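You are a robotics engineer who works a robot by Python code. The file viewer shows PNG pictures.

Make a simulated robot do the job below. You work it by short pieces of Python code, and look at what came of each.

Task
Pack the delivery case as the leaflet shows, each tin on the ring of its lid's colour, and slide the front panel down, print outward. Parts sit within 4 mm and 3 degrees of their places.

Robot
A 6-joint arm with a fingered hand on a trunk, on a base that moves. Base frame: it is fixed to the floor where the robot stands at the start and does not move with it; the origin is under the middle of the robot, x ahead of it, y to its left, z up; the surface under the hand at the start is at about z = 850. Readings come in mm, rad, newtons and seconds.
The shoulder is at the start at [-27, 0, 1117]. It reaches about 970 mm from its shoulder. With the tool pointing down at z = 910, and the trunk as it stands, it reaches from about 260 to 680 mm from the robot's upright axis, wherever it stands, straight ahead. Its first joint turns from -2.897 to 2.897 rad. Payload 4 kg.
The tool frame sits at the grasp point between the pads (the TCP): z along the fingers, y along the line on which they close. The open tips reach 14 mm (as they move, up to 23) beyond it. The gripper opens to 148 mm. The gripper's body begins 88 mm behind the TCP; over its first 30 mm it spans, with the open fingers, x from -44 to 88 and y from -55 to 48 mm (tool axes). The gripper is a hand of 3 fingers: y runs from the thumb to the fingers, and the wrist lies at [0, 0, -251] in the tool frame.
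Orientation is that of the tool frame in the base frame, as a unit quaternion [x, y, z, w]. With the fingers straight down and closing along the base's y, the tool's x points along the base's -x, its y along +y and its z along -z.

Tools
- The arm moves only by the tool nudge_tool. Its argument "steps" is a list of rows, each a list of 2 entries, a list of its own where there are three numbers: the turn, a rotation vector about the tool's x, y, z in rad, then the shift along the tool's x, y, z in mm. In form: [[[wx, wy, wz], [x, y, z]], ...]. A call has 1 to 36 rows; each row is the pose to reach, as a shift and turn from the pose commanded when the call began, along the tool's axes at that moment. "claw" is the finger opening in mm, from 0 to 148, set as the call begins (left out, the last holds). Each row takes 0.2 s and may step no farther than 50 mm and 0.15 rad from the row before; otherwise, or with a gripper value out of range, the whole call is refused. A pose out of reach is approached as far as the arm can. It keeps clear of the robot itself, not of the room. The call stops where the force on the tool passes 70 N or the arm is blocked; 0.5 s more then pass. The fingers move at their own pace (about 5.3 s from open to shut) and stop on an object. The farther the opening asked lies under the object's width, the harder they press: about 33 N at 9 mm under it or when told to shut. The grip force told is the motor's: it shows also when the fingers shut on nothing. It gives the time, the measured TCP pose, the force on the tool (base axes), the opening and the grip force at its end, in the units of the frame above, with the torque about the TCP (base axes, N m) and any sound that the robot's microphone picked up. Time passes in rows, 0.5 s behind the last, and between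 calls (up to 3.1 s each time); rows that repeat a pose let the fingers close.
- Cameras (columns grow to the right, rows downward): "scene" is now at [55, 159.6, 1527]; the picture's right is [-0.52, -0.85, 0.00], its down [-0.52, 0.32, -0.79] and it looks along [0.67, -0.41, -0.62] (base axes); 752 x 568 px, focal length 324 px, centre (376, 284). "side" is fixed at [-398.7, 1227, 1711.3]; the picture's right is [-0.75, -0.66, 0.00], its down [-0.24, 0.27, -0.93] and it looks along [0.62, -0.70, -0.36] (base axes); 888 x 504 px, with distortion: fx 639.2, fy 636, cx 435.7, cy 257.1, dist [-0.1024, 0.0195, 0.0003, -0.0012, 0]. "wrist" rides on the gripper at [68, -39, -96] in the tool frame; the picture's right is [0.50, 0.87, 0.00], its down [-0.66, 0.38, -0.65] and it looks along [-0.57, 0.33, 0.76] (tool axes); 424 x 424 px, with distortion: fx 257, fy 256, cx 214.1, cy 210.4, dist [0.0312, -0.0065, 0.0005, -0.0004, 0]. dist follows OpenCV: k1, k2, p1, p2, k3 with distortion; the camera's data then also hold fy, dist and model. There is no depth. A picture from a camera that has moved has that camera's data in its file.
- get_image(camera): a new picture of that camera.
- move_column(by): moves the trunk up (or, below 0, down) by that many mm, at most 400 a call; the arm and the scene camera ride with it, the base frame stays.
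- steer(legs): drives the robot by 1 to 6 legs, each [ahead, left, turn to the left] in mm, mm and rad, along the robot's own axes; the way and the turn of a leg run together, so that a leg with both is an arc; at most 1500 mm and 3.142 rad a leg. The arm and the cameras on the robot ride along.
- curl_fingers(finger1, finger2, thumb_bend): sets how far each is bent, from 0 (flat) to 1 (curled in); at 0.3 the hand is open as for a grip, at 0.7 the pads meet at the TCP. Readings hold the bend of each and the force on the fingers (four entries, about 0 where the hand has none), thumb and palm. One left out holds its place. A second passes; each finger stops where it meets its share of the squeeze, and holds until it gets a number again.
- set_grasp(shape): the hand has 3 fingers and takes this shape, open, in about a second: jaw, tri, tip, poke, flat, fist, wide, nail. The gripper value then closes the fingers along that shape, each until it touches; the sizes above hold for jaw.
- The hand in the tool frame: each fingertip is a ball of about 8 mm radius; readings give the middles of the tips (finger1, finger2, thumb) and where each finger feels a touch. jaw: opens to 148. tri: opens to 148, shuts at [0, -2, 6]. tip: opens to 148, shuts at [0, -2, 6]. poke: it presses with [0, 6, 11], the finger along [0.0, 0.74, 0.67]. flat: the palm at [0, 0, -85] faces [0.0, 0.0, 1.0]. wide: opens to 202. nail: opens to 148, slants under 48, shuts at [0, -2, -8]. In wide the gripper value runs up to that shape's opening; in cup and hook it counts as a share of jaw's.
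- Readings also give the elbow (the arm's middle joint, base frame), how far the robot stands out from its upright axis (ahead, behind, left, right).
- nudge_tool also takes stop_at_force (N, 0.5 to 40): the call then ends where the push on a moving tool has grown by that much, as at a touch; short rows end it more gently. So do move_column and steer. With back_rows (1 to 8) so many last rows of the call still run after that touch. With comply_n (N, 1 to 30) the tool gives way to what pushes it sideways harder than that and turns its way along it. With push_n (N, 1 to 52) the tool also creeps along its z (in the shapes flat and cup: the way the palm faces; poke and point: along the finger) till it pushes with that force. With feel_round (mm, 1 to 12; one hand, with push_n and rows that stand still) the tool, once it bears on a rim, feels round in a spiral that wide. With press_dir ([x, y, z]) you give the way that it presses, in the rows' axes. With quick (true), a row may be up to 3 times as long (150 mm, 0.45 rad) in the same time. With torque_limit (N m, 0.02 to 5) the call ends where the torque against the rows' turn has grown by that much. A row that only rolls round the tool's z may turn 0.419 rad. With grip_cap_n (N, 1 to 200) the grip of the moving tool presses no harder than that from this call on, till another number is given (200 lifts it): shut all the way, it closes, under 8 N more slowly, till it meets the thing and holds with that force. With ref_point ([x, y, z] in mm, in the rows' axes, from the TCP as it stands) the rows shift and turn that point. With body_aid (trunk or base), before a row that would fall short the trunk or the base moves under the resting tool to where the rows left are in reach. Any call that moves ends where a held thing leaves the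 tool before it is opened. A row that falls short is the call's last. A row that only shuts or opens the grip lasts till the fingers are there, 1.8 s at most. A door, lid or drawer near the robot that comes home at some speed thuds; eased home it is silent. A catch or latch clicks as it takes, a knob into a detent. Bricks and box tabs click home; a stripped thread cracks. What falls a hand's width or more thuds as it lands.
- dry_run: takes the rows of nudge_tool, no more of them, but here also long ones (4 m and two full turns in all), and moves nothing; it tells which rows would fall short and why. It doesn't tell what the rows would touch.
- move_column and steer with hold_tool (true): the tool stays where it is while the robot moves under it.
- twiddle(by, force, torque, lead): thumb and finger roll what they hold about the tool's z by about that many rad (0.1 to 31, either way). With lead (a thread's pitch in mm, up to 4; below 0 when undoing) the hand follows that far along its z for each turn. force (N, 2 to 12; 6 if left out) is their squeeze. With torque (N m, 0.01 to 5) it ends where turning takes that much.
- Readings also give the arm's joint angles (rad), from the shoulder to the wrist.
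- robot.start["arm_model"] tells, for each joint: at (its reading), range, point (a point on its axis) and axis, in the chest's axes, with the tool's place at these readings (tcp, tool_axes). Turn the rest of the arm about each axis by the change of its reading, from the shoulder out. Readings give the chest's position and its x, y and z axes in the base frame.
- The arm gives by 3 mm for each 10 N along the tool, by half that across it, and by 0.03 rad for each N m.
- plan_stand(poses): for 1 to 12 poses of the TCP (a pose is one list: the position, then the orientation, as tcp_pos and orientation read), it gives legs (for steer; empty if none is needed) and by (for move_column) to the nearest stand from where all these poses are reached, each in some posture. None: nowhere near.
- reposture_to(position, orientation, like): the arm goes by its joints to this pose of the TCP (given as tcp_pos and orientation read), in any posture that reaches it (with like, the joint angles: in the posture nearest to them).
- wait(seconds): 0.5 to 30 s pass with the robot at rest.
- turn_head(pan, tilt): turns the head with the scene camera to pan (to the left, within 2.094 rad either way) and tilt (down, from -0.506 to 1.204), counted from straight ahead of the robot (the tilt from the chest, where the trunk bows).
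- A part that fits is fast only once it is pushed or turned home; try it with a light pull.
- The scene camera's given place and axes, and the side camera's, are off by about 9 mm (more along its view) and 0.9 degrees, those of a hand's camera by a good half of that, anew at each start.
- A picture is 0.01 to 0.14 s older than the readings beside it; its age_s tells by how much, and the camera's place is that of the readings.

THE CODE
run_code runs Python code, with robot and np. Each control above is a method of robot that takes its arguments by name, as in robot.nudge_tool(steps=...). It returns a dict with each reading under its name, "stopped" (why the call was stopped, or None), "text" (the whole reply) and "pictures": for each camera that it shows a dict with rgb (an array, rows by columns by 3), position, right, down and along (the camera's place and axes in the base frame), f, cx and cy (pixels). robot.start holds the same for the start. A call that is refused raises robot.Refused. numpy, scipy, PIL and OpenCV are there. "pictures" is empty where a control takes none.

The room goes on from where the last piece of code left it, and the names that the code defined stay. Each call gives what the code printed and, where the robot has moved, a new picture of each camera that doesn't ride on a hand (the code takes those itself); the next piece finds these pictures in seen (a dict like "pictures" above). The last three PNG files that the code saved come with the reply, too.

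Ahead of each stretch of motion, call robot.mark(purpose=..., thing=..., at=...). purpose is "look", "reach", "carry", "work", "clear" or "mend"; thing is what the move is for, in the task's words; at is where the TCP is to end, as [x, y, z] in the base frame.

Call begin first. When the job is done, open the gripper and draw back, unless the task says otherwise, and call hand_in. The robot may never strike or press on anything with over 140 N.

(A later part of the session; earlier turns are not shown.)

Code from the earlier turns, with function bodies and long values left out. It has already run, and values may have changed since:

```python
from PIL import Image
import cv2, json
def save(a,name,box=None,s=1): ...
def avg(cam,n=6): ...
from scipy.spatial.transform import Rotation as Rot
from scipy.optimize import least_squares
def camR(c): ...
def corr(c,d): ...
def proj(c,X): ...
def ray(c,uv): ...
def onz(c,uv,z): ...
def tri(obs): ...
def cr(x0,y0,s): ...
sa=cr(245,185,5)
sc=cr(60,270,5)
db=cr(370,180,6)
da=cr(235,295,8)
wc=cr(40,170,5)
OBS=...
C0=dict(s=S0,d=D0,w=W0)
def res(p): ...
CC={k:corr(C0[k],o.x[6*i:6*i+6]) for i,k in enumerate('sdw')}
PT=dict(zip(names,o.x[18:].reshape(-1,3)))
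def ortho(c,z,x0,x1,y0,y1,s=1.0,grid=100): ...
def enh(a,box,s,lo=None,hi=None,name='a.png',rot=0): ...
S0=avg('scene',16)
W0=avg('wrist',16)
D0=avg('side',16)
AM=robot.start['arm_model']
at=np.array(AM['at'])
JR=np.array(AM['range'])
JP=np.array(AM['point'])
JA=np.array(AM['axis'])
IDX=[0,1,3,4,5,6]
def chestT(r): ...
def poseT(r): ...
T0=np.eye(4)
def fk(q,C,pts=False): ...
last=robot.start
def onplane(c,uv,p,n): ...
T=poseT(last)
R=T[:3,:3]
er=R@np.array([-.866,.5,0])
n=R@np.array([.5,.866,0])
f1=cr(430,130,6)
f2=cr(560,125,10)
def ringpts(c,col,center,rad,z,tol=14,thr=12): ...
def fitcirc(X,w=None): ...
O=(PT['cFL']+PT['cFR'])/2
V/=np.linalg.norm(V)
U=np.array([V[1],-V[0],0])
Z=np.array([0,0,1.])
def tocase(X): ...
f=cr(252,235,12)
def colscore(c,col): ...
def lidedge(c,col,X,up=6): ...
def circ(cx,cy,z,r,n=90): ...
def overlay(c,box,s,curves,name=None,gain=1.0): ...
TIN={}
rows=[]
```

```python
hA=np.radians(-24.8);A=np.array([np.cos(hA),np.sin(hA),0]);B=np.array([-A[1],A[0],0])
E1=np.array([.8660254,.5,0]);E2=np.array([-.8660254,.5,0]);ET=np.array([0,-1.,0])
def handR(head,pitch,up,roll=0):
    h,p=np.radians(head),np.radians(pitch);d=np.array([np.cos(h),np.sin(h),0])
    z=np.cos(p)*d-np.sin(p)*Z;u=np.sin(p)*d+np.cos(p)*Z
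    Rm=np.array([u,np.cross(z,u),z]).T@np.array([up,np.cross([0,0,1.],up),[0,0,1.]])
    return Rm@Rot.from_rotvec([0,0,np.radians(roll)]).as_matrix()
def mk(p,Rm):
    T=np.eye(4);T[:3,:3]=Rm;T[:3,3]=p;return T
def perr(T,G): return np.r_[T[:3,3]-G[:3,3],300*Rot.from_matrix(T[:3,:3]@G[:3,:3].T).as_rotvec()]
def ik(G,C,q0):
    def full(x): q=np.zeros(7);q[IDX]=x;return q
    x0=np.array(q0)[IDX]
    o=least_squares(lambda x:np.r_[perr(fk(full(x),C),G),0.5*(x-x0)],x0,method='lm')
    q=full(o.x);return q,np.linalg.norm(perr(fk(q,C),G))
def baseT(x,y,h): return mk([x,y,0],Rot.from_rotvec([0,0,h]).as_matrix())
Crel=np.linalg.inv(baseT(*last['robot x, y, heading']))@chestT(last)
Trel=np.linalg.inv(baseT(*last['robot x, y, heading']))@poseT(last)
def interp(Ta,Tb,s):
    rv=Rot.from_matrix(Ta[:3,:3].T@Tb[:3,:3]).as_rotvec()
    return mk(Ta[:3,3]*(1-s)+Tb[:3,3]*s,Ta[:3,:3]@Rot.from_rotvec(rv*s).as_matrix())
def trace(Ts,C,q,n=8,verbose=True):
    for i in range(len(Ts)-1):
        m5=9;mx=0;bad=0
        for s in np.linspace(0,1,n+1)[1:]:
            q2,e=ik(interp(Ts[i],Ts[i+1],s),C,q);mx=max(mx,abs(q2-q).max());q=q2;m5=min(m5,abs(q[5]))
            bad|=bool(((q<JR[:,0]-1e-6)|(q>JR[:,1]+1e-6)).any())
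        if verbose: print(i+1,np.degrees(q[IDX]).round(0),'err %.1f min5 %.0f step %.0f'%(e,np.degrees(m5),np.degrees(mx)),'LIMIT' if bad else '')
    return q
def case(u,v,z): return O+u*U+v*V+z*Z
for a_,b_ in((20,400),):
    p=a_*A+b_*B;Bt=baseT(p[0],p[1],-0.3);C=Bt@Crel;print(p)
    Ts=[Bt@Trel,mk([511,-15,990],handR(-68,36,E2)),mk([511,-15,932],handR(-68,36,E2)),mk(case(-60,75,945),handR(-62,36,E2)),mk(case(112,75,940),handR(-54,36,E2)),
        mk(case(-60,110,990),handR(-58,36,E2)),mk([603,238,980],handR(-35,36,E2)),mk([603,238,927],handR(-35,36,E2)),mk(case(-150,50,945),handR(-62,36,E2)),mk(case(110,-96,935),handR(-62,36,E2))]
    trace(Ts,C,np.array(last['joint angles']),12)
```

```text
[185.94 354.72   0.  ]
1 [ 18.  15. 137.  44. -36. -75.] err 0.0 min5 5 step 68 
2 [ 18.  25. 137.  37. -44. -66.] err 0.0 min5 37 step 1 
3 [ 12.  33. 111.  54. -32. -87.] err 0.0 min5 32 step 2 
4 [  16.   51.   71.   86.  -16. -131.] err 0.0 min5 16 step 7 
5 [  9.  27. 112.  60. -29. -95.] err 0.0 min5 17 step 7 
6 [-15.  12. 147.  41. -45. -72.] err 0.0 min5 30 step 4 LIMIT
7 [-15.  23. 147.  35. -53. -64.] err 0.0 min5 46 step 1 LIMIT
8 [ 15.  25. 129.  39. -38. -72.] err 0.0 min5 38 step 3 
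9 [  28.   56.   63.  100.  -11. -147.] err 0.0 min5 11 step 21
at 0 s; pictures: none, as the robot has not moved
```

```python
from scipy.spatial import cKDTree
def quad(p,a,b,d=4):
    p,a,b=map(np.array,(p,a,b));s=np.linspace(0,1,int(np.linalg.norm(a)/d)+2);t=np.linspace(0,1,int(np.linalg.norm(b)/d)+2)
    return (p+s[:,None,None]*a+t[None,:,None]*b).reshape(-1,3)
def tincloud(x,y,zl,r,h):
    P_=[circ(x,y,zl+8-6*(q/r)**2,q,int(q*2)+4) for q in np.arange(6,r+.1,3)]+[circ(x,y,zl+32,q,20) for q in(3,7,11,14)]+[circ(x,y,zl+z,14,30) for z in(23,27)]+[circ(x,y,zl-z,r-6,100) for z in np.arange(0,h,4)]
    return np.vstack(P_)
def obstacles():
    ob={}
    ob['case']=np.vstack([quad(case(0,-182,1108),232*U,364*V),quad(case(-10,180,855),242*U,255*Z),quad(case(-10,-180,855),242*U,255*Z),quad(case(230,-180,855),360*V,255*Z),quad(case(-10,180,855),15*V,255*Z),quad(case(-10,-195,855),15*V,255*Z),quad(case(100,-92,1160),25*U,184*V),quad(case(100,-92,1110),50*Z,184*V)])
    ob['leaf']=quad(PT['lBL'],PT['lTL']-PT['lBL'],PT['lTR']-PT['lTL'])
    for c_ in 'rbg': ob[c_]=tincloud(*TIN[c_],TIN[c_][2]-853)
    return {k:cKDTree(v) for k,v in ob.items()}
OB=obstacles()
def fingerpts(r):
    s=(82-r)/74;ang=np.radians(np.array([32,20,11])*(1-s)+np.array([2,-25,-45])*s);p=np.array([37.,-95]);out=[p]
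    for a,l in zip(ang,(54,34,22)):
        for f_ in(.25,.5,.75,1): out.append(p+f_*l*np.array([np.sin(a),np.cos(a)]))
        p=out[-1]
    return np.array(out)
def handsph(rs=(30,30,30)):
    S=[]
    for e,r in zip((E1,E2,ET),rs):
        for a,z in fingerpts(r): S.append(np.r_[e*a+[0,0,z],9])
        S.append(np.r_[e*26+[0,0,-103],23])
    for z,r in((-110,38),(-130,36),(-150,35),(-170,35),(-195,40),(-220,42),(-251,50)): S.append([0,0,z,r])
    S+=[np.r_[-E2*85+[0,0,-104],17],np.r_[-E2*60+[0,0,-110],15]]
    return np.array(S)
def clear(T,q,C,rs=(30,30,30),skip=()):
    S=handsph(rs);P_=S[:,:3]@T[:3,:3].T+T[:3,3];r=S[:,3]
    _,J=fk(q,C,True);s=np.linspace(0,1,12)[:,None];P_=np.vstack([P_,J[3]*(1-s)+J[4]*s,J[1]*(1-s)+J[2]*s]);r=np.r_[r,np.full(12,52),np.full(12,65)]
    d={k:int((t.query(P_)[0]-r).min()) for k,t in OB.items() if k not in skip}
    dz=np.hypot(np.maximum(P_[:,2]-853,0),np.maximum(337-P_@A,0))-r;d['tab']=int(dz.min());return d
def trace(Ts,C,q,n=8,verbose=True,rs=(30,30,30),skip=()):
    for i in range(len(Ts)-1):
        m5=9;mx=0;bad=0;D={}
        for s in np.linspace(0,1,n+1)[1:]:
            G=interp(Ts[i],Ts[i+1],s);q2,e=ik(G,C,q);mx=max(mx,abs(q2-q).max());q=q2;m5=min(m5,abs(q[5]))
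            bad|=bool(((q<JR[:,0]-1e-6)|(q>JR[:,1]+1e-6)).any())
            for k,v in clear(G,q,C,rs,skip).items(): D[k]=min(D.get(k,999),v)
        if verbose: print(i+1,np.degrees(q[IDX]).round(0),'err %.1f min5 %.0f step %.0f'%(e,np.degrees(m5),np.degrees(mx)),'LIMIT' if bad else '',{k:v for k,v in D.items() if v<60})
    return q
def tab(a,b,z): return a*A+b*B+z*Z
for a_,b_ in((-15,400),(-15,470)):
    p=a_*A+b_*B;Bt=baseT(p[0],p[1],-0.3);C=Bt@Crel;print(p)
    Ts=[Bt@Trel,mk([470,50,1120],handR(-75,60,E2)),mk([511,-15,980],handR(-70,36,E2)),mk([511,-15,932],handR(-70,36,E2)),mk(case(-60,75,945),handR(-62,36,E2)),mk(case(106,75,942),handR(-56,36,E2)),
        mk(case(-60,110,990),handR(-58,36,E2)),mk([603,238,980],handR(-42,36,E2)),mk([603,238,927],handR(-42,36,E2)),mk(case(-150,50,945),handR(-64,35,E2)),mk(case(106,-94,937),handR(-65,35,E2)),
        mk(case(-60,0,990),handR(-65,35,E2)),mk(tab(440,610,915),handR(-25,10,-E2)),mk(tab(535,610,915),handR(-25,10,-E2)),mk(case(-170,127,985),handR(-124,0,-E2)),mk(case(-55,127,975),handR(-124,0,-E2))]
    trace(Ts,C,np.array(last['joint angles']),12)
print(tocase(onplane(CC['s'],[sa(932,165),sa(895,460)],PT['pTL'],B)),onplane(CC['s'],[sa(932,165),sa(895,460)],PT['pTL'],B)@np.array([A,B,Z]).T)
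print(onz(CC['d'],[db(885,190),db(1475,130)],1105)@np.array([A,B,Z]).T,PT['pk']@np.array([A,B,Z]).T)
```

```text
[154.16 369.4    0.  ]
1 [ 19.  -4. 119. -27.  37.  -1.] err 0.0 min5 37 step 16  {}
2 [  16.   20.  130. -128.   36.  100.] err 0.0 min5 23 step 12  {'r': 19}
3 [  16.   27.  130. -135.   41.  108.] err 0.0 min5 36 step 1  {'r': -6, 'tab': 51}
4 [  12.   36.  103. -119.   29.   85.] err 0.0 min5 29 step 2  {'r': -7, 'tab': 52}
5 [ 15.  56.  60. -74.  19.  30.] err 0.0 min5 19 step 8  {'case': 14, 'r': 49}
6 [   9.   30.  104. -114.   27.   77.] err 0.0 min5 19 step 7  {'case': 16}
7 [ -16.   16.  139. -127.   44.  101.] err 0.0 min5 28 step 4  {'case': 57, 'b': 25}
8 [ -16.   25.  139. -134.   49.  111.] err 0.0 min5 44 step 1  {'b': -4, 'tab': 46}
9 [  13.   29.  122. -133.   37.  102.] err 0.0 min5 37 step 3  {'r': 2, 'b': -7, 'tab': 48}
10 [ 26.  61.  51. -62.  18.  17.] err 0.0 min5 16 step 17  {'case': 22, 'r': 5, 'tab': 56}
11 [  19.   31.  103. -119.   25.   81.] err 0.0 min5 17 step 10  {'case': 30, 'r': 42}
12 [ -32.   47.  134. -140.   89.  302.] err 0.0 min5 17 step 31 LIMIT {'r': 43, 'b': -8, 'g': 49, 'tab': 13}
13 [ -24.   48.  121. -148.   78.  295.] err 0.0 min5 78 step 1 LIMIT {'b': 56, 'tab': 13}
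14 [ -7.  61.  68. -73. 107. 260.] err 0.0 min5 79 step 10 LIMIT {'r': 53, 'b': 0, 'g': 29, 'tab': 19}
15 [ -4.  87.  12. -84. 108. 228.] err 17.6 min5 107 step 13 LIMIT {'case': -2, 'r': 55, 'b': 57, 'g': 26}
[183.53 432.95   0.  ]
1 [ 30.  -1. 116. -19.  33. -17.] err 0.0 min5 33 step 15  {}
2 [  27.   22.  127. -142.   31.  105.] err 0.0 min5 16 step 18  {'r': 19}
3 [  26.   29.  127. -147.   37.  112.] err 0.0 min5 32 step 1  {'r': -6, 'tab': 51}
4 [  19.   37.  101. -129.   25.   90.] err 0.0 min5 25 step 2  {'r': -7, 'tab': 52}
5 [ 21.  58.  55. -63.  15.  16.] err 0.0 min5 14 step 11  {'case': 14, 'r': 49}
6 [  17.   31.  103. -124.   22.   83.] err 0.0 min5 14 step 10  {'case': 16}
7 [  -4.   14.  143. -143.   41.  108.] err 0.0 min5 23 step 5  {'case': 57, 'b': 25}
8 [  -4.   24.  142. -149.   49.  116.] err 0.0 min5 42 step 1  {'b': -4, 'tab': 46}
9 [  22.   30.  120. -145.   33.  107.] err 0.0 min5 33 step 3  {'r': 2, 'b': -7, 'tab': 48}
10 [ 32.  69.  36. -36.  19. -12.] err 0.0 min5 12 step 23  {'case': 22, 'r': 5, 'tab': 56}
11 [  27.   34.   99. -128.   19.   85.] err 0.0 min5 12 step 13  {'case': 30, 'r': 42}
12 [ -22.   47.  140. -150.   94.  305.] err 0.0 min5 13 step 34 LIMIT {'r': 43, 'b': -8, 'g': 49, 'tab': 13}
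13 [ -15.   46.  126. -157.   81.  298.] err 0.0 min5 81 step 1 LIMIT {'b': 56, 'tab': 13}
14 [ -1.  59.  72. -76. 101. 261.] err 0.0 min5 81 step 10 LIMIT {'r': 53, 'b': 0, 'g': 29, 'tab': 19}
15 [  2.  87.  12. -85. 103. 228.] err 9.6 min5 101 step 15 LIMIT {'case': -2, 'r': 55, 'g': 26}
[[ 190.65 -245.15 1105.11]
 [ 186.6  -245.78  894.09]] [[ 821.21 -113.48 1105.11]
 [ 817.1  -113.48  894.09]]
[[ 822.39 -113.9  1105.  ]
 [ 796.18 -496.04 1105.  ]] [ 775.74 -299.05 1080.03]
at 0 s; pictures: none, as the robot has not moved
```

```python
def show(r,extra=()):
    global last
    last={**last,**{k:v for k,v in r.items() if k!='pictures'}}
    for k in('stopped','t','tcp_pos','wrist_force','wrist_torque','finger_gap','finger_force','bend','finger forces','fingertips')+tuple(extra): print(k,r.get(k),end='; ')
    print('q',np.degrees(np.array(r['joint angles'])[IDX]).round(0))
    for l in r['text'].split('\n'):
        if l.split(':')[0] not in robot.start: print('  >',l)
def arc(target,h):
    x,y,h0=last['robot x, y, heading'];th=h-h0
    d=Rot.from_rotvec([0,0,-h0-th/2]).apply([target[0]-x,target[1]-y,0])/np.sinc(th/2/np.pi)
    return [float(d[0]),float(d[1]),float(th)]
p=400*B
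robot.mark(purpose='reach',thing='red tin',at=[float(v) for v in (baseT(p[0],p[1],-.3)@Trel)[:3,3]])
r=robot.steer(legs=[arc(p,-0.3)]);show(r,('robot x, y, heading','chest position','stands out'))
S1=avg('scene',8);W1=avg('wrist',8);D1=avg('side',4);R1=dict(last)
save(W1['rgb'],'a.png',None,2.5)
```

```text
stopped None; t 4.2; tcp_pos [366.4, 83.3, 1257.1]; wrist_force [0.4, -0.9, 0.1]; wrist_torque [0.01, 0.01, 0.0]; finger_gap 148.1; finger_force 0.0; bend [0.3, 0.3, 0.3]; finger forces [0.0, 0.0, 0.0, 0.0, 0.1, 0.0]; fingertips [[70.2, 41.6, 6.3], [-70.9, 41.9, 5.7], [0.3, -81.7, 6.1]]; robot x, y, heading [168.9, 362.1, -0.292]; chest position [113.0, 381.8, 1120.9]; stands out [356.0, 283.0, 364.0, 302.0]; q [  41.   -9.   96.    5.   87. -131.]
at 4 s; pictures: scene, side, a.png
```

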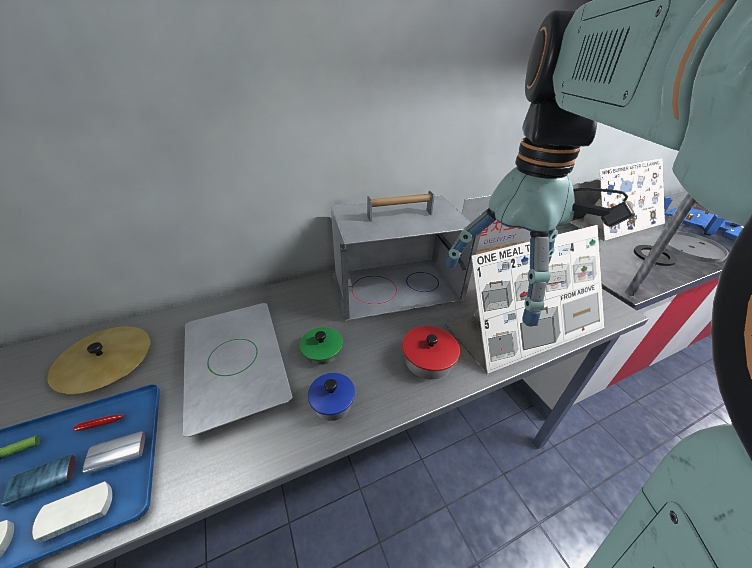

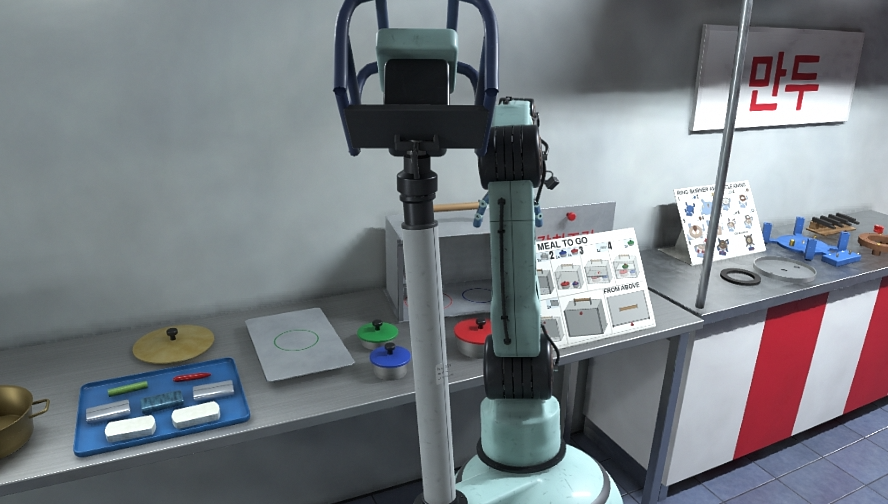

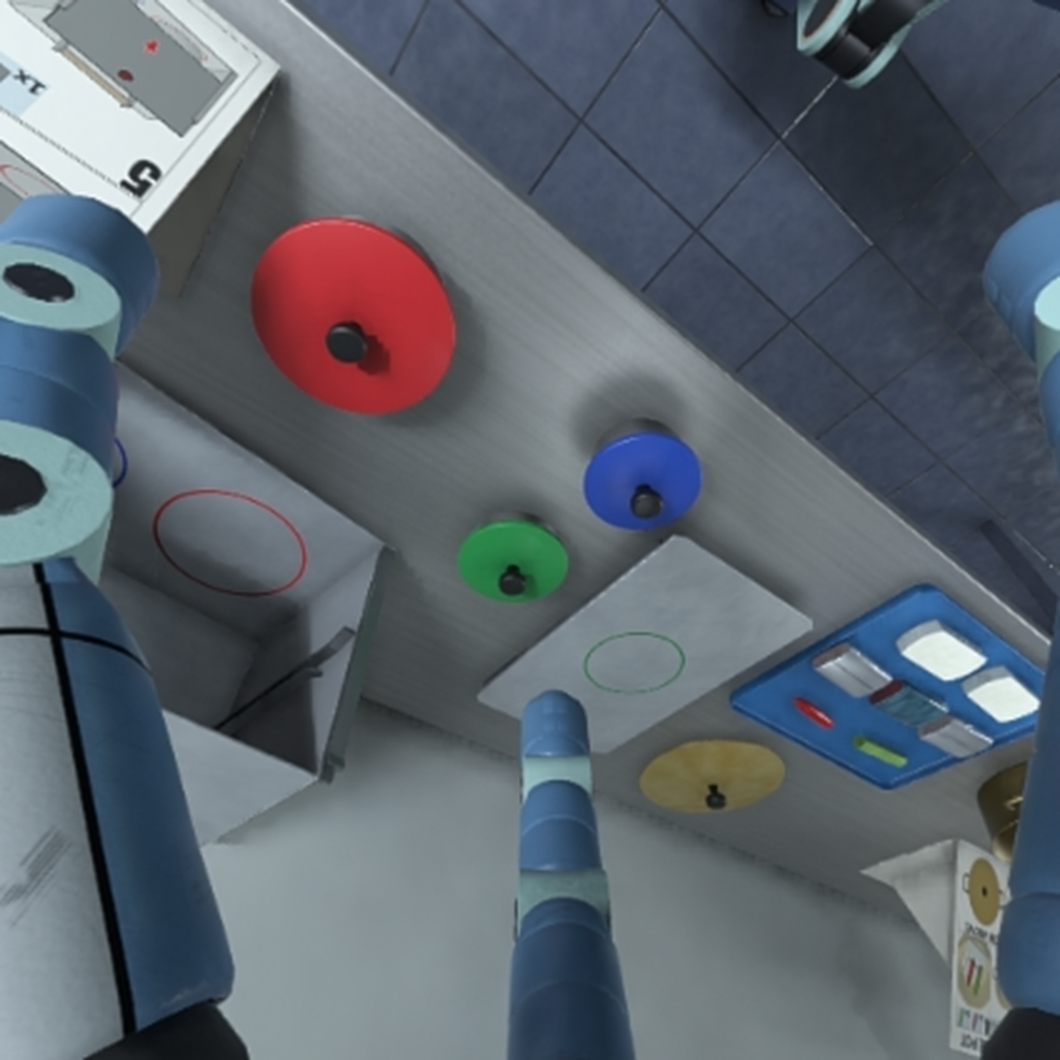

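```python
CAL={k:np.r_[camR(C0[k]).T@(CC[k]['position']-C0[k]['position']),Rot.from_matrix(camR(C0[k]).T@camR(CC[k])).as_rotvec()] for k in 'sdw'}
cs=corr(S1,CAL['s']);cw=corr(W1,CAL['w'])
cur=[PT[n] for n in PT]+[circ(*TIN[c]) for c in 'rbg']
overlay(cs,(290,180,530,400),6,cur,'a.png',1.3)
overlay(cw,(30,70,340,350),4.5,cur,'b.png',1.2)
overlay(cs,(170,290,370,445),7,cur,'c.png',1.3);
```

```text
at 4 s; pictures: a.png, b.png, c.png
```

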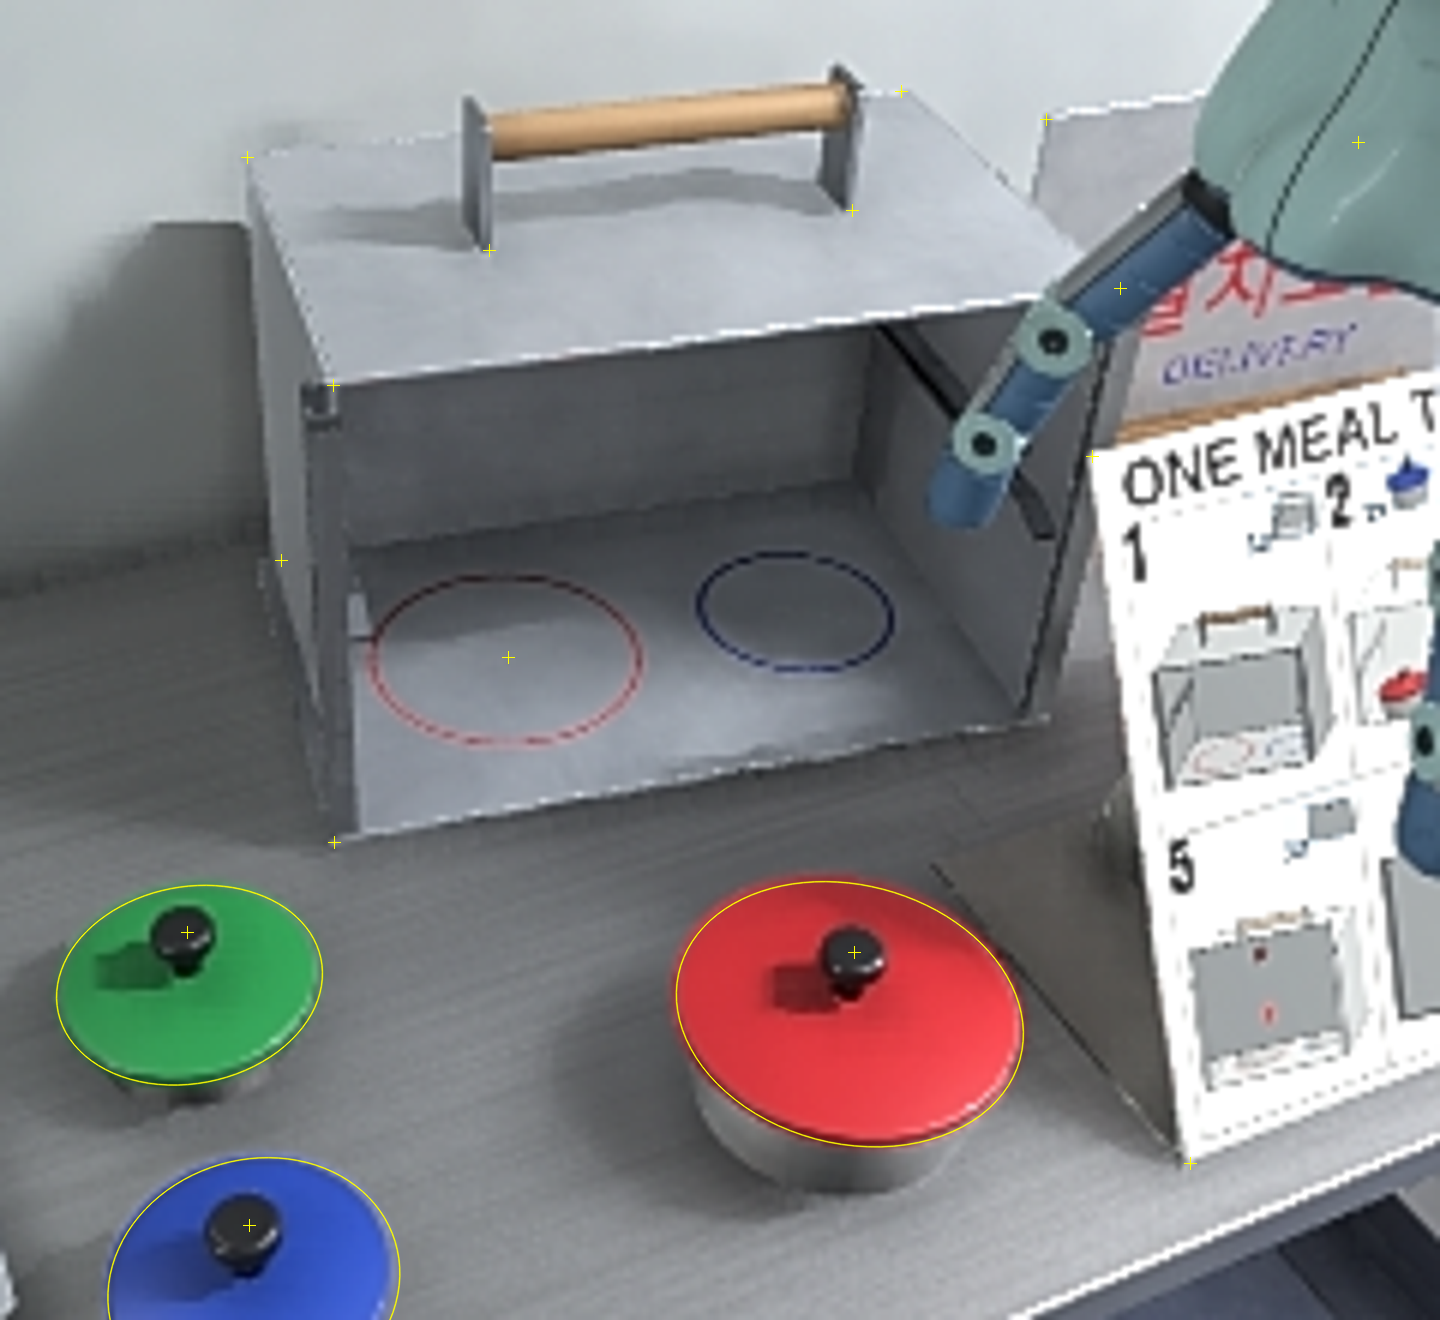

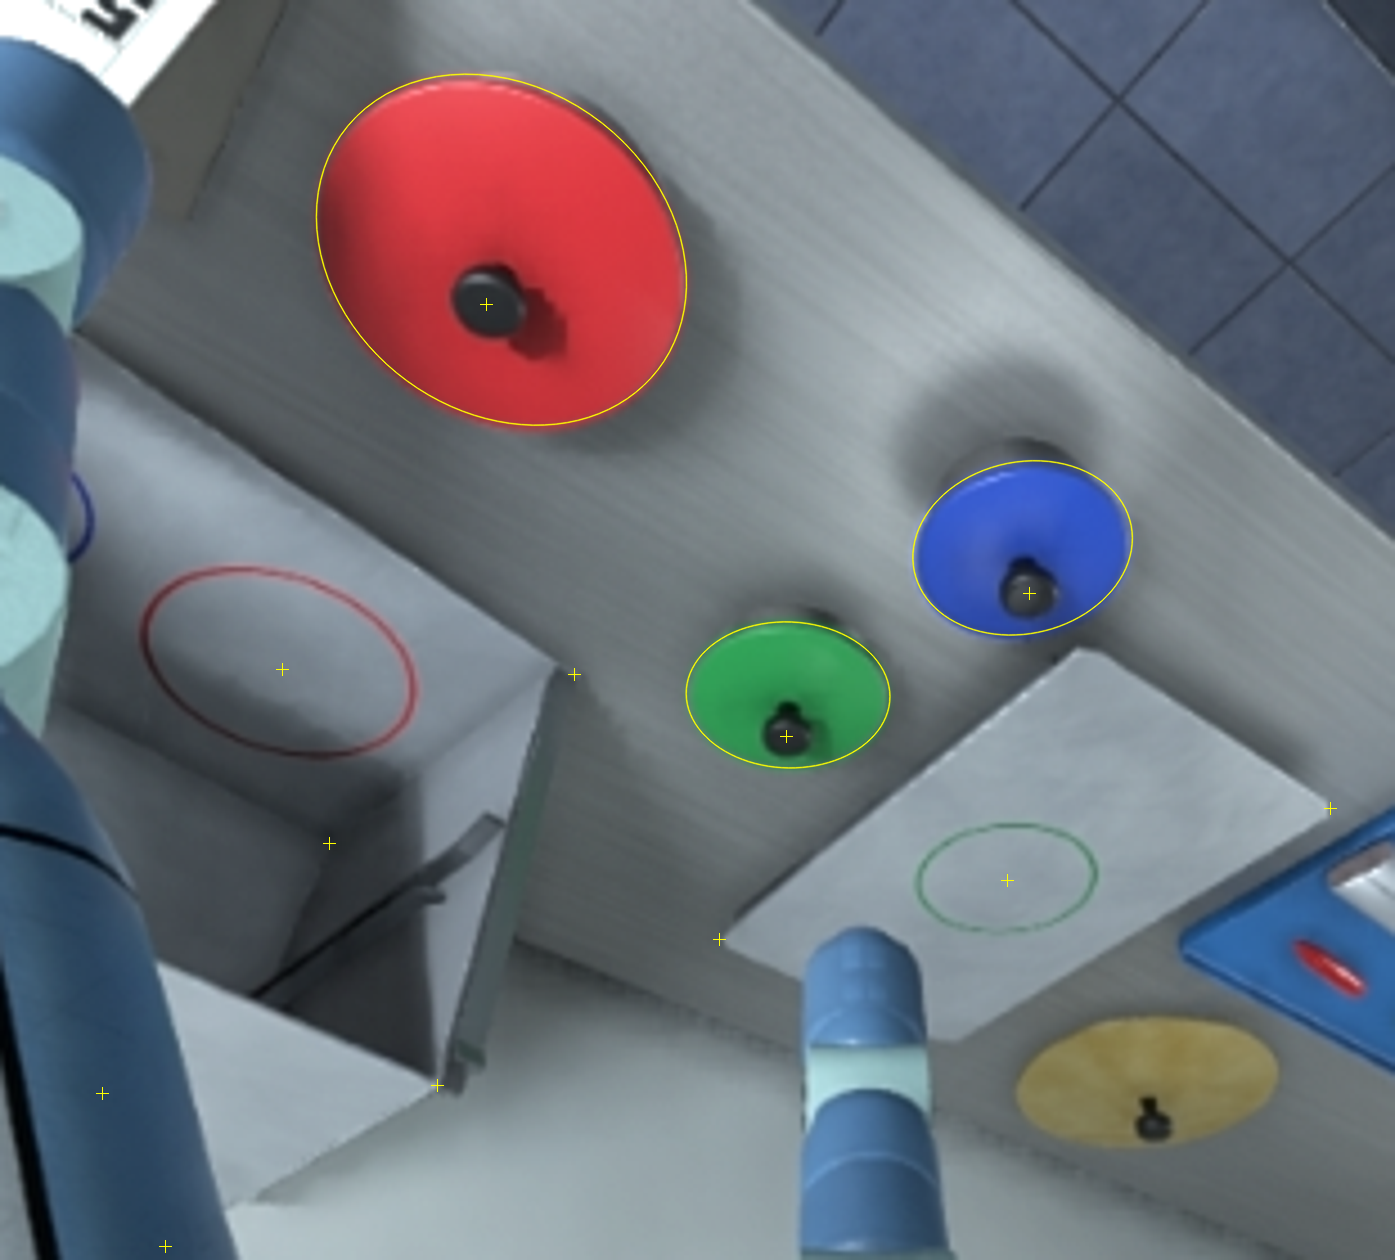

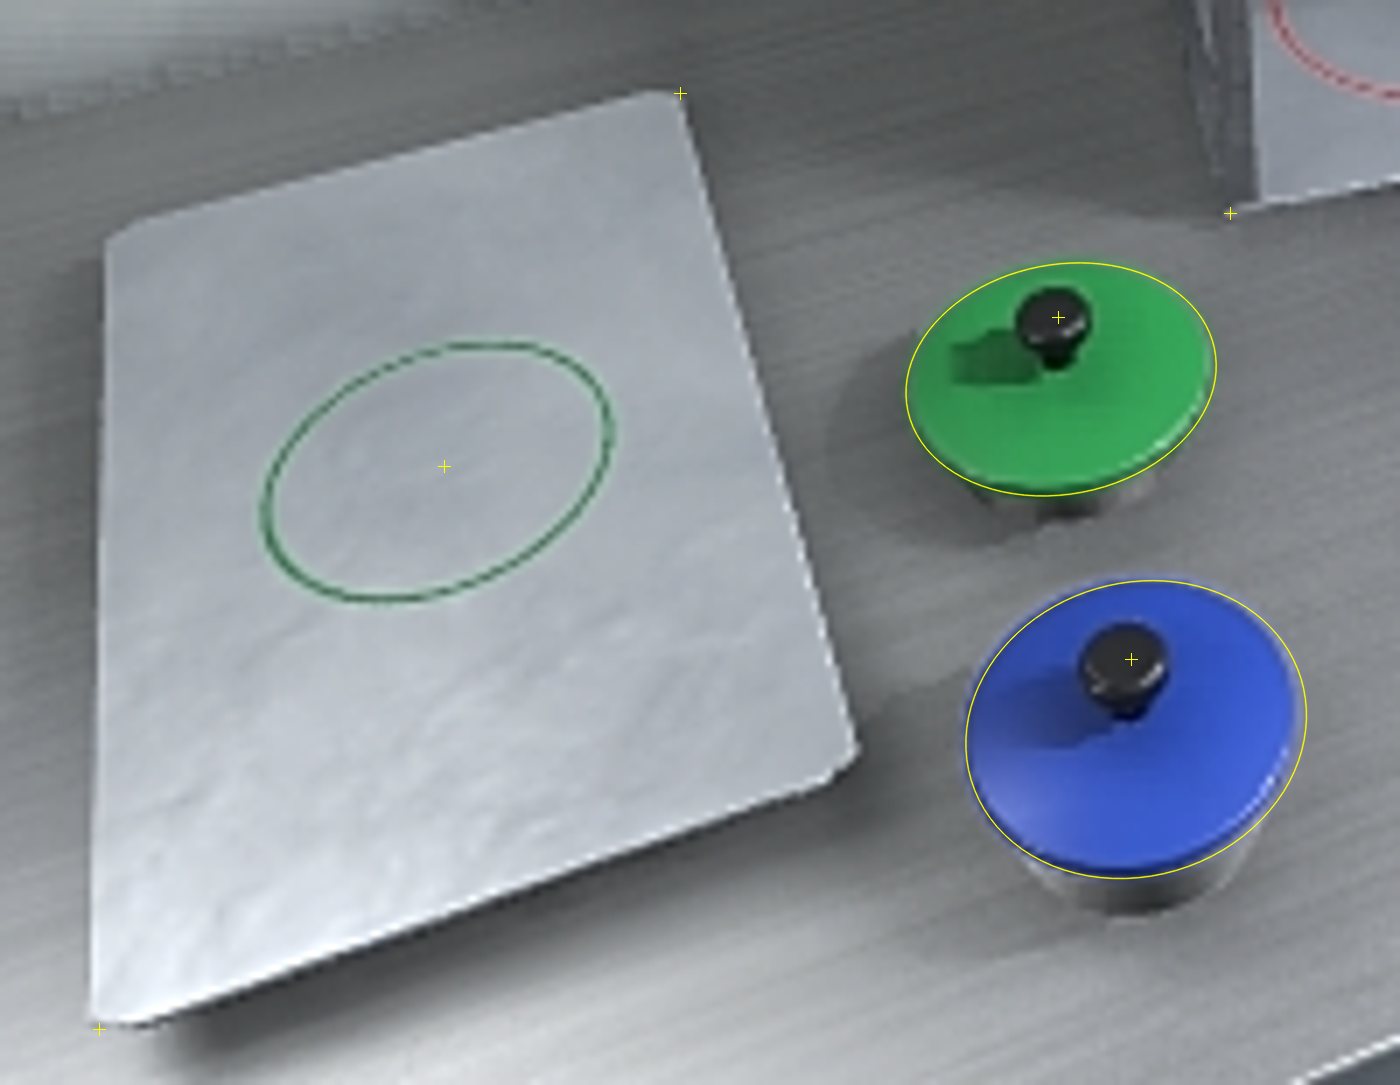

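```python
VIEW={'s':(S0,'s',0),'d':(D0,'d',None),'w':(W0,'w',0),'s1':(S1,'s',1),'w1':(W1,'w',1)}
a1=cr(290,180,6);b1=cr(30,70,4.5);c1=cr(170,290,7)
def add(n,**k): OBS.setdefault(n,{}).update(k)
add('cBL',s1=a1(247,158));add('cBR',s1=a1(907,91));add('cFL',s1=a1(333,385),w1=b1(441,1085));add('hL',s1=a1(489,251));add('hR',s1=a1(851,210))
add('pTL',s1=a1(1045,117));add('lTL',s1=a1(1088,453));add('lBL',s1=a1(1185,1167),w1=(281/2.5,67/2.5))
add('kg',s1=c1(1054,317),w1=b1(787,740));add('kb',s1=c1(1124,659),w1=b1(1028,597));add('kr',s1=a1(854,950),w1=b1(489,306))
add('sNL',s1=c1(92,1020),w1=b1(1330,808));add('sFR',s1=c1(680,93),w1=b1(721,940))
add('sNR',s=sc(597,572),d=da(960,538),s1=c1(860,750),w1=b1(1078,648))
add('sFL',s=sc(398,131),d=da(78,211),s1=c1(106,238))
add('railL',s=f(315,654),w=wc(753,606),w1=b1(496,819));add('railR',s1=a1(1046,537))
add('rampL',s=f(333,565),w=wc(712,630));add('upL',s=f(335,460),w=wc(690,668),w1=b1(438,893))
for n_ in('rr','rg','railR'): OBS.pop(n_,None)
def ringobs(c,col,p,n=72,w=4,thr=5):
    s=colscore(c,col);X=circ(*p,n+1)[:-1];ok=((X-c['position'])@c['along'])>20
    uv=proj(c,X);t=proj(c,X+np.cross(Z,X-np.array(p[:3]))*.01)-uv;nr=np.c_[t[:,1],-t[:,0]];nr/=np.linalg.norm(nr,axis=1)[:,None]
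    out=[];ds=np.arange(-w-3,w+3.01,.25)
    for a,b,k in zip(uv,nr,ok):
        q=a+ds[:,None]*b-.5
        if not k or q.min()<0 or q[:,0].max()>s.shape[1]-1 or q[:,1].max()>s.shape[0]-1: continue
        v=cv2.remap(s,q[None,:,0].astype(np.float32),q[None,:,1].astype(np.float32),cv2.INTER_LINEAR)[0]
        i=v.argmax();bg=max(v[:4].mean(),v[-4:].mean())
        if abs(ds[i])>w or v[i]-bg<thr or abs(v[:4].mean()-v[-4:].mean())>.6*(v[i]-bg): continue
        ww=np.maximum(v-bg-.35*(v[i]-bg),0);out.append(a+b*(ww@ds)/ww.sum())
    return np.array(out).reshape(-1,2)
RING={'r':np.array([811,-137,857,73.7]),'b':np.array([714.3,-279.6,857,54]),'g':np.array([875,324.5,880,57.7])}
ROBS={c:{} for c in RING}
STAND={0:np.zeros(3)};CUR=1;VD={}
def viewcam(v,cal=None,st=None,vd=None):
    c,k,s=VIEW[v];cal=CAL if cal is None else cal;st=STAND if st is None else st;vd=VD if vd is None else vd
    c=corr(c,cal[k]+vd.get(v,0))
    if s in st:
        Bt=baseT(*st[s]);c['position']=Bt[:3,:3]@c['position']+Bt[:3,3]
        for a in('right','down','along'): c[a]=Bt[:3,:3]@c[a]
    return c
def addrings(v,cols='rbg',w=4):
    for col in cols:
        o=ringobs(viewcam(v),col[0],RING[col],w=w)
        if len(o)>8: ROBS[col][v]=o
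        print(v,col,len(o),end=' | ')
for v in VIEW: addrings(v)
def ringres(c,p,uv):
    X=onz(c,uv,p[2]);d=X[:,:2]-p[:2];d/=np.linalg.norm(d,axis=1)[:,None];Y=np.c_[p[:2]+d*p[3],X[:,2]]
    a=proj(c,Y);t=proj(c,Y+np.c_[-d[:,1],d[:,0],0*d[:,0]]*.2)-a;t/=np.linalg.norm(t,axis=1)[:,None];e=uv-a
    return e[:,0]*t[:,1]-e[:,1]*t[:,0]
EXTRA=[]
def BA(verbose=True):
    global CAL,STAND,VD,PT,RING
    ns=[n for n in OBS if len(OBS[n])>1];vs=[v for v in VIEW if VIEW[v][1]!='d'];ss=list(STAND);rs=[c for c in RING if ROBS[c]]
    for n in ns:
        if n not in PT: PT[n]=tri([(viewcam(v),uv) for v,uv in OBS[n].items()])
    x0=np.concatenate([CAL[k] for k in 'sdw']+[STAND[s] for s in ss]+[VD.get(v,np.zeros(6)) for v in vs]+[PT[n] for n in ns]+[RING[c] for c in rs])
    s6=[1,1,1,.002,.002,.002];sc_=np.array(s6*3+[1,1,.002]*len(ss)+s6*len(vs)+[1]*(3*len(ns)+4*len(rs)))
    def un(x):
        i=0;out=[]
        for ks,m in(('sdw',6),(ss,3),(vs,6),(ns,3),(rs,4)):
            out.append({k:x[i+j*m:i+j*m+m] for j,k in enumerate(ks)});i+=m*len(ks)
        return out
    byv={v:[n for n in ns if v in OBS[n]] for v in VIEW}
    def res(y):
        cal,st,vd,pt,rg=un(x0+y*sc_);r=[]
        for v in VIEW:
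            c=viewcam(v,cal,st,vd)
            if byv[v]: r.append(((proj(c,[pt[n] for n in byv[v]])-[OBS[n][v] for n in byv[v]])/.45).ravel())
            for col in rs:
                if v in ROBS[col]: r.append(ringres(c,rg[col],ROBS[col][v])/.6)
        for k,sg in zip('sdw',(1,1,.55)): r.append(cal[k]/np.array([5,5,7,.012,.012,.012])/sg)
        for s in ss: r.append(st[s]/[2,2,.003])
        for v in vs: r.append(vd[v]/[.3,.3,.3,.001,.001,.001])
        zt=np.array([pt[n][2] for n in('cBL','cBR','cFL','cFR','hL','hR')]);r.append((zt-zt.mean())/1.);r.append([(rg['r'][2]-rg['b'][2])/.2])
        for fn in EXTRA: r.append(fn(cal,pt,rg))
        return np.concatenate(r)
    o=least_squares(res,np.zeros(len(x0)),loss='soft_l1',max_nfev=25)
    CAL,STAND,VD,pt,rg=un(x0+o.x*sc_);PT.update(pt);RING.update(rg)
    print('\ncost',o.cost,len(o.fun))
    for k in CAL: print(k,CAL[k]*[1,1,1,57.3,57.3,57.3])
    print({s:STAND[s]*[1,1,57.3] for s in STAND});print(RING)
    if verbose:
        for n in ns: print(n,PT[n],tocase(PT[n])[0],'%.1f'%max(np.linalg.norm(proj(viewcam(v),PT[n])[0]-uv) for v,uv in OBS[n].items()))
BA()
```

```text
s r 71 | s b 24 | s g 72 | d r 55 | d b 24 | d g 72 | w r 36 | w b 12 | w g 56 | s1 r 67 | s1 b 40 | s1 g 72 | w1 r 72 | w1 b 0 | w1 g 72 | 
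cost 36.11098298993873 959
s [ 6.01 -4.73  3.43  0.05  0.96 -0.36]
d [-0.63  1.04 -4.51 -0.15  0.73 -0.18]
w [ 0.25  0.21  1.65 -0.17  0.04  0.01]
{0: array([ 1.02,  0.32, -0.01])}
{'r': array([ 809.87, -136.5 ,  856.5 ,   73.15]), 'b': array([ 714.3 , -277.79,  856.49,   53.64]), 'g': array([876.71, 325.38, 878.61,  57.72])}
cBL [ 968.43 -113.52 1108.55] [ 230.2   182.83 1108.55] 0.3
cBR [ 769.   -418.11 1108.5 ] [ 233.5  -181.23 1108.5 ] 0.7
cFL [ 777.48   14.46 1108.76] [   0.33  183.22 1108.76] 0.4
cFR [ 575.18 -289.85 1108.96] [   1.09 -182.2  1108.96] 0.4
kg [742.42 149.08 911.79] [-103.59  275.71  911.79] 0.6
kb [606.02 237.72 927.15] [-266.24  273.67  927.15] 0.4
kr [513.6  -15.67 932.44] [-202.39   11.63  932.44] 0.5
lTL [ 512.71 -142.   1115.3 ] [-132.97  -93.93 1115.3 ] 0.5
lTR [ 330.86 -527.39 1113.37] [ -70.19 -515.42 1113.37] 0.1
lBL [376.1  -76.49 854.44] [-282.96 -115.31  854.44] 0.8
pTL [ 699.47 -448.23 1103.39] [ 192.41 -244.89 1103.39] 0.2
pk [ 578.02 -594.86 1079.2 ] [ 172.82 -434.28 1079.2 ] 0.1
sNL [764.93 498.57 875.93] [-278.94  578.85  875.93] 1.2
sFR [986.75 152.1  878.39] [ 97.94 413.9  878.39] 0.2
flBL [ 968.5  -116.51  855.05] [231.93 180.38 855.05] 0.2
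flFL [778.59  27.98 853.17] [ -6.25 195.08 853.17] 0.5
hL [ 808.59 -118.09 1110.2 ] [  99.81   90.26 1110.2 ] 0.3
hR [ 708.56 -270.48 1109.44] [ 101.25  -92.02 1109.44] 0.3
sNR [674.5  294.98 875.29] [-241.09  359.32  875.29] 1.6
sFL [1080.35  354.47  877.52] [ 63.39 634.17 877.52] 0.4
railL [776.77   6.61 968.93] [  4.1  176.3  968.93] 0.4
rampL [799.05  -6.65 975.72] [ 30.   177.64 975.72] 0.0
upL [806.79 -13.86 996.38] [ 40.44 175.94 996.38] 0.6
at 4 s; pictures: none, as the robot has not moved
```

```python
from scipy.interpolate import PchipInterpolator, CubicSpline
from scipy.spatial.transform import RotationSpline
O=(PT['cFL']+PT['cFR'])/2;O[2]=0
V=PT['cFL']-PT['cFR']+PT['cBL']-PT['cBR']+np.cross(Z,PT['cBL']+PT['cBR']-PT['cFL']-PT['cFR']);V[2]=0;V/=np.linalg.norm(V);U=np.array([V[1],-V[0],0]);hU=np.degrees(np.arctan2(U[1],U[0]));print(O,hU)
def path(Ts,v=32,w=.11,start=None):
    Ts=[poseT(last) if start is None else start]+list(Ts)
    Pp=np.array([t[:3,3] for t in Ts]);Rs=Rot.from_matrix([t[:3,:3] for t in Ts])
    d=np.maximum(np.maximum(np.linalg.norm(np.diff(Pp,axis=0),axis=1)/v,(Rs[:-1].inv()*Rs[1:]).magnitude()/w),1e-3);s=np.r_[0,np.cumsum(d)]
    n=int(np.ceil(s[-1]))+(2 if s[-1]>1 else 0);sp=np.ones(n)
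    if n>3: sp[[0,-1]]=.35;sp[[1,-2]]=.72
    t=np.minimum(np.cumsum(sp)/sp.sum()*s[-1],s[-1])
    pp=PchipInterpolator(s,Pp@np.array([U,V,Z]).T)(t)@np.array([U,V,Z]);rr=RotationSpline(s,Rs)(t).as_matrix()
    return [mk(a,b) for a,b in zip(pp,rr)]
def torows(Ps,start=None):
    Ti=np.linalg.inv(poseT(last) if start is None else start)
    return [[Rot.from_matrix((Ti@T)[:3,:3]).as_rotvec().tolist(),(Ti@T)[:3,3].tolist()] for T in Ps]
def go(Ts,v=32,w=.11,hold=0,**k):
    rows=torows(path(Ts,v,w));rows+=[rows[-1]]*hold
    r=robot.nudge_tool(steps=rows,**k);show(r);e=perr(poseT(r),Ts[-1]);print('rows',len(rows),'err mm',e[:3],'deg',np.degrees(e[3:]/300));return r
def check(Ts,v=32,w=.11,rs=(30,30,30),skip=(),every=3):
    Ps=path(Ts,v,w);trace([poseT(last)]+Ps[(len(Ps)-1)%every::every],chestT(last),np.array(last['joint angles']),every,rs=rs,skip=skip)
    print(len(Ps),robot.dry_run(steps=torows(Ps)[:36])['text'])
def mark(purpose,thing,T): robot.mark(purpose=purpose,thing=thing,at=[float(x) for x in T[:3,3]])
def at_pt(p,Rm,tp): return mk(np.array(p)-Rm@np.array(tp),Rm)
def sh(T,d): T=T.copy();T[:3,3]+=d;return T
PINCH=-E2*12.25+np.array([0,0,9.])
Rr=handR(-70,36,E2);Gr=at_pt(PT['kr']-[0,0,12],Rr,PINCH)
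pre=sh(Gr,-Rr[:,2]*35+Z*18)
way=[mk([450,40,1125],handR(-82,62,E2)),pre]
check(way)
```

```text
[ 676.33 -137.69    0.  ] -33.51035765621552
1 [  41.  -10.   98.    6.   84. -125.] err 0.0 min5 84 step 2  {}
2 [  40.  -12.  101.    5.   78. -101.] err 0.0 min5 78 step 8  {}
3 [ 36. -11. 104.   2.  72. -73.] err 0.0 min5 72 step 10  {}
4 [ 32. -10. 107.  -3.  65. -46.] err 0.0 min5 65 step 9  {}
5 [ 27.  -8. 112. -11.  55. -21.] err 0.0 min5 55 step 9  {}
6 [ 22.  -6. 120. -26.  41.   1.] err 0.0 min5 41 step 9  {}
7 [ 16.   3. 132. -83.  26.  58.] err 0.0 min5 26 step 26  {}
8 [  14.   18.  136. -129.   40.  104.] err 0.0 min5 28 step 20  {'r': 20}
23 every row is in reach
fingertips at the last pose, as now bent (base frame): [[565.0, 55.0, 939.0], [523.0, -37.0, 1038.0], [432.0, 7.0, 938.0]]
at 4 s; pictures: scene, side
```

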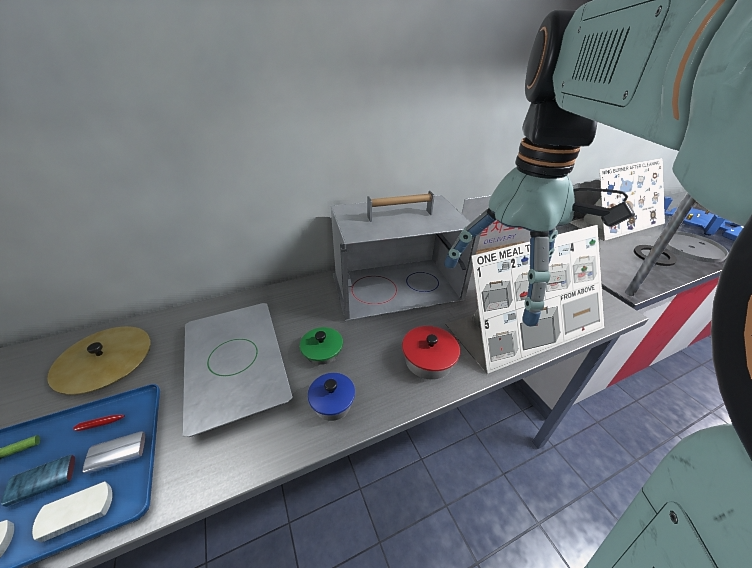

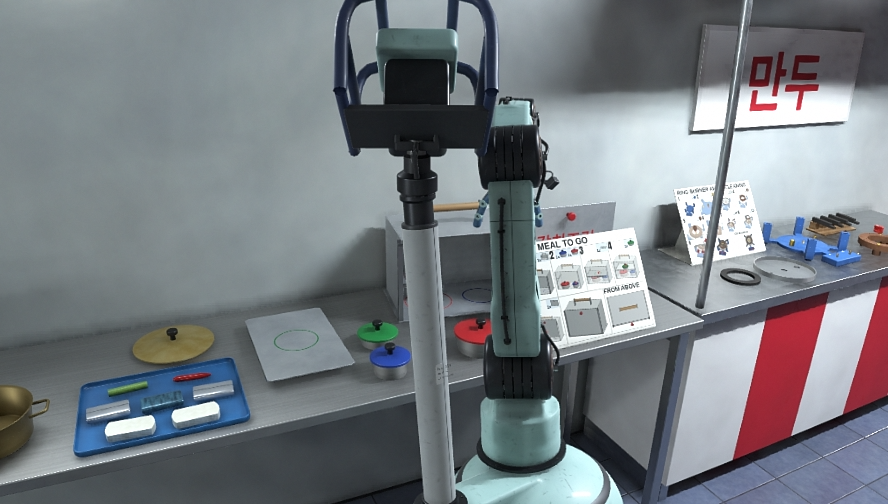

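```python
mark('reach','red tin',Gr)
r=go(way,claw=46)
W2=avg('wrist',4);S2=avg('scene',4);R2=dict(last);print(last['chest position'],last['chest axes'],last['robot x, y, heading'])
def knobc(p): return [circ(p[0],p[1],p[2]+1,14),circ(p[0],p[1],p[2]-8.5,14),circ(p[0],p[1],p[2]-23,6)]
def tipsw(r): T=poseT(r);return np.array(r['fingertips'])@T[:3,:3].T+T[:3,3]
def ballc(c,p,rad=8):
    d=p-c['position'];d/=np.linalg.norm(d);a=np.cross(d,[.3,.2,1]);a/=np.linalg.norm(a);b=np.cross(d,a);t=np.linspace(0,6.2832,40)[:,None];return p+rad*(a*np.cos(t)+b*np.sin(t))
cw=corr(W2,CAL['w']);cs=corr(S2,CAL['s']);k=PT['kr']
cur=knobc(k)+[circ(k[0],k[1],k[2]-30,72.2)]+[PT[n] for n in PT]
overlay(cw,(0,0,424,424),3,cur+[ballc(cw,p) for p in tipsw(last)],'a.png',1.2)
overlay(cs,(390,260,590,400),7,cur+[ballc(cs,p) for p in tipsw(last)],'b.png',1.2);
```

```text
stopped None; t 9.4; tcp_pos [506.1, 13.9, 974.2]; wrist_force [0.7, 0.5, -0.1]; wrist_torque [0.02, -0.05, 0.0]; finger_gap 45.3; finger_force 0.0; bend [0.58, 0.57, 0.58]; finger forces [0.0, 0.1, 0.1, 0.0, 0.0, 0.0]; fingertips [[26.1, 16.2, 5.5], [-26.8, 15.8, 5.5], [0.4, -31.0, 6.4]]; q [  13.   18.  136. -129.   40.  104.]
  > joints allow a turn about the tool's z of: [1.222, -4.712]
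rows 23 err mm [ 2.21  2.88 -0.01] deg [ 0.29 -0.21  0.14]
[112.9, 381.7, 1120.9] [[0.9479, -0.2863, -0.1399], [0.2891, 0.9573, 0.0], [0.1339, -0.0404, 0.9902]] [168.9, 362.2, -0.292]
at 9 s; pictures: scene, side, a.png, b.png
```

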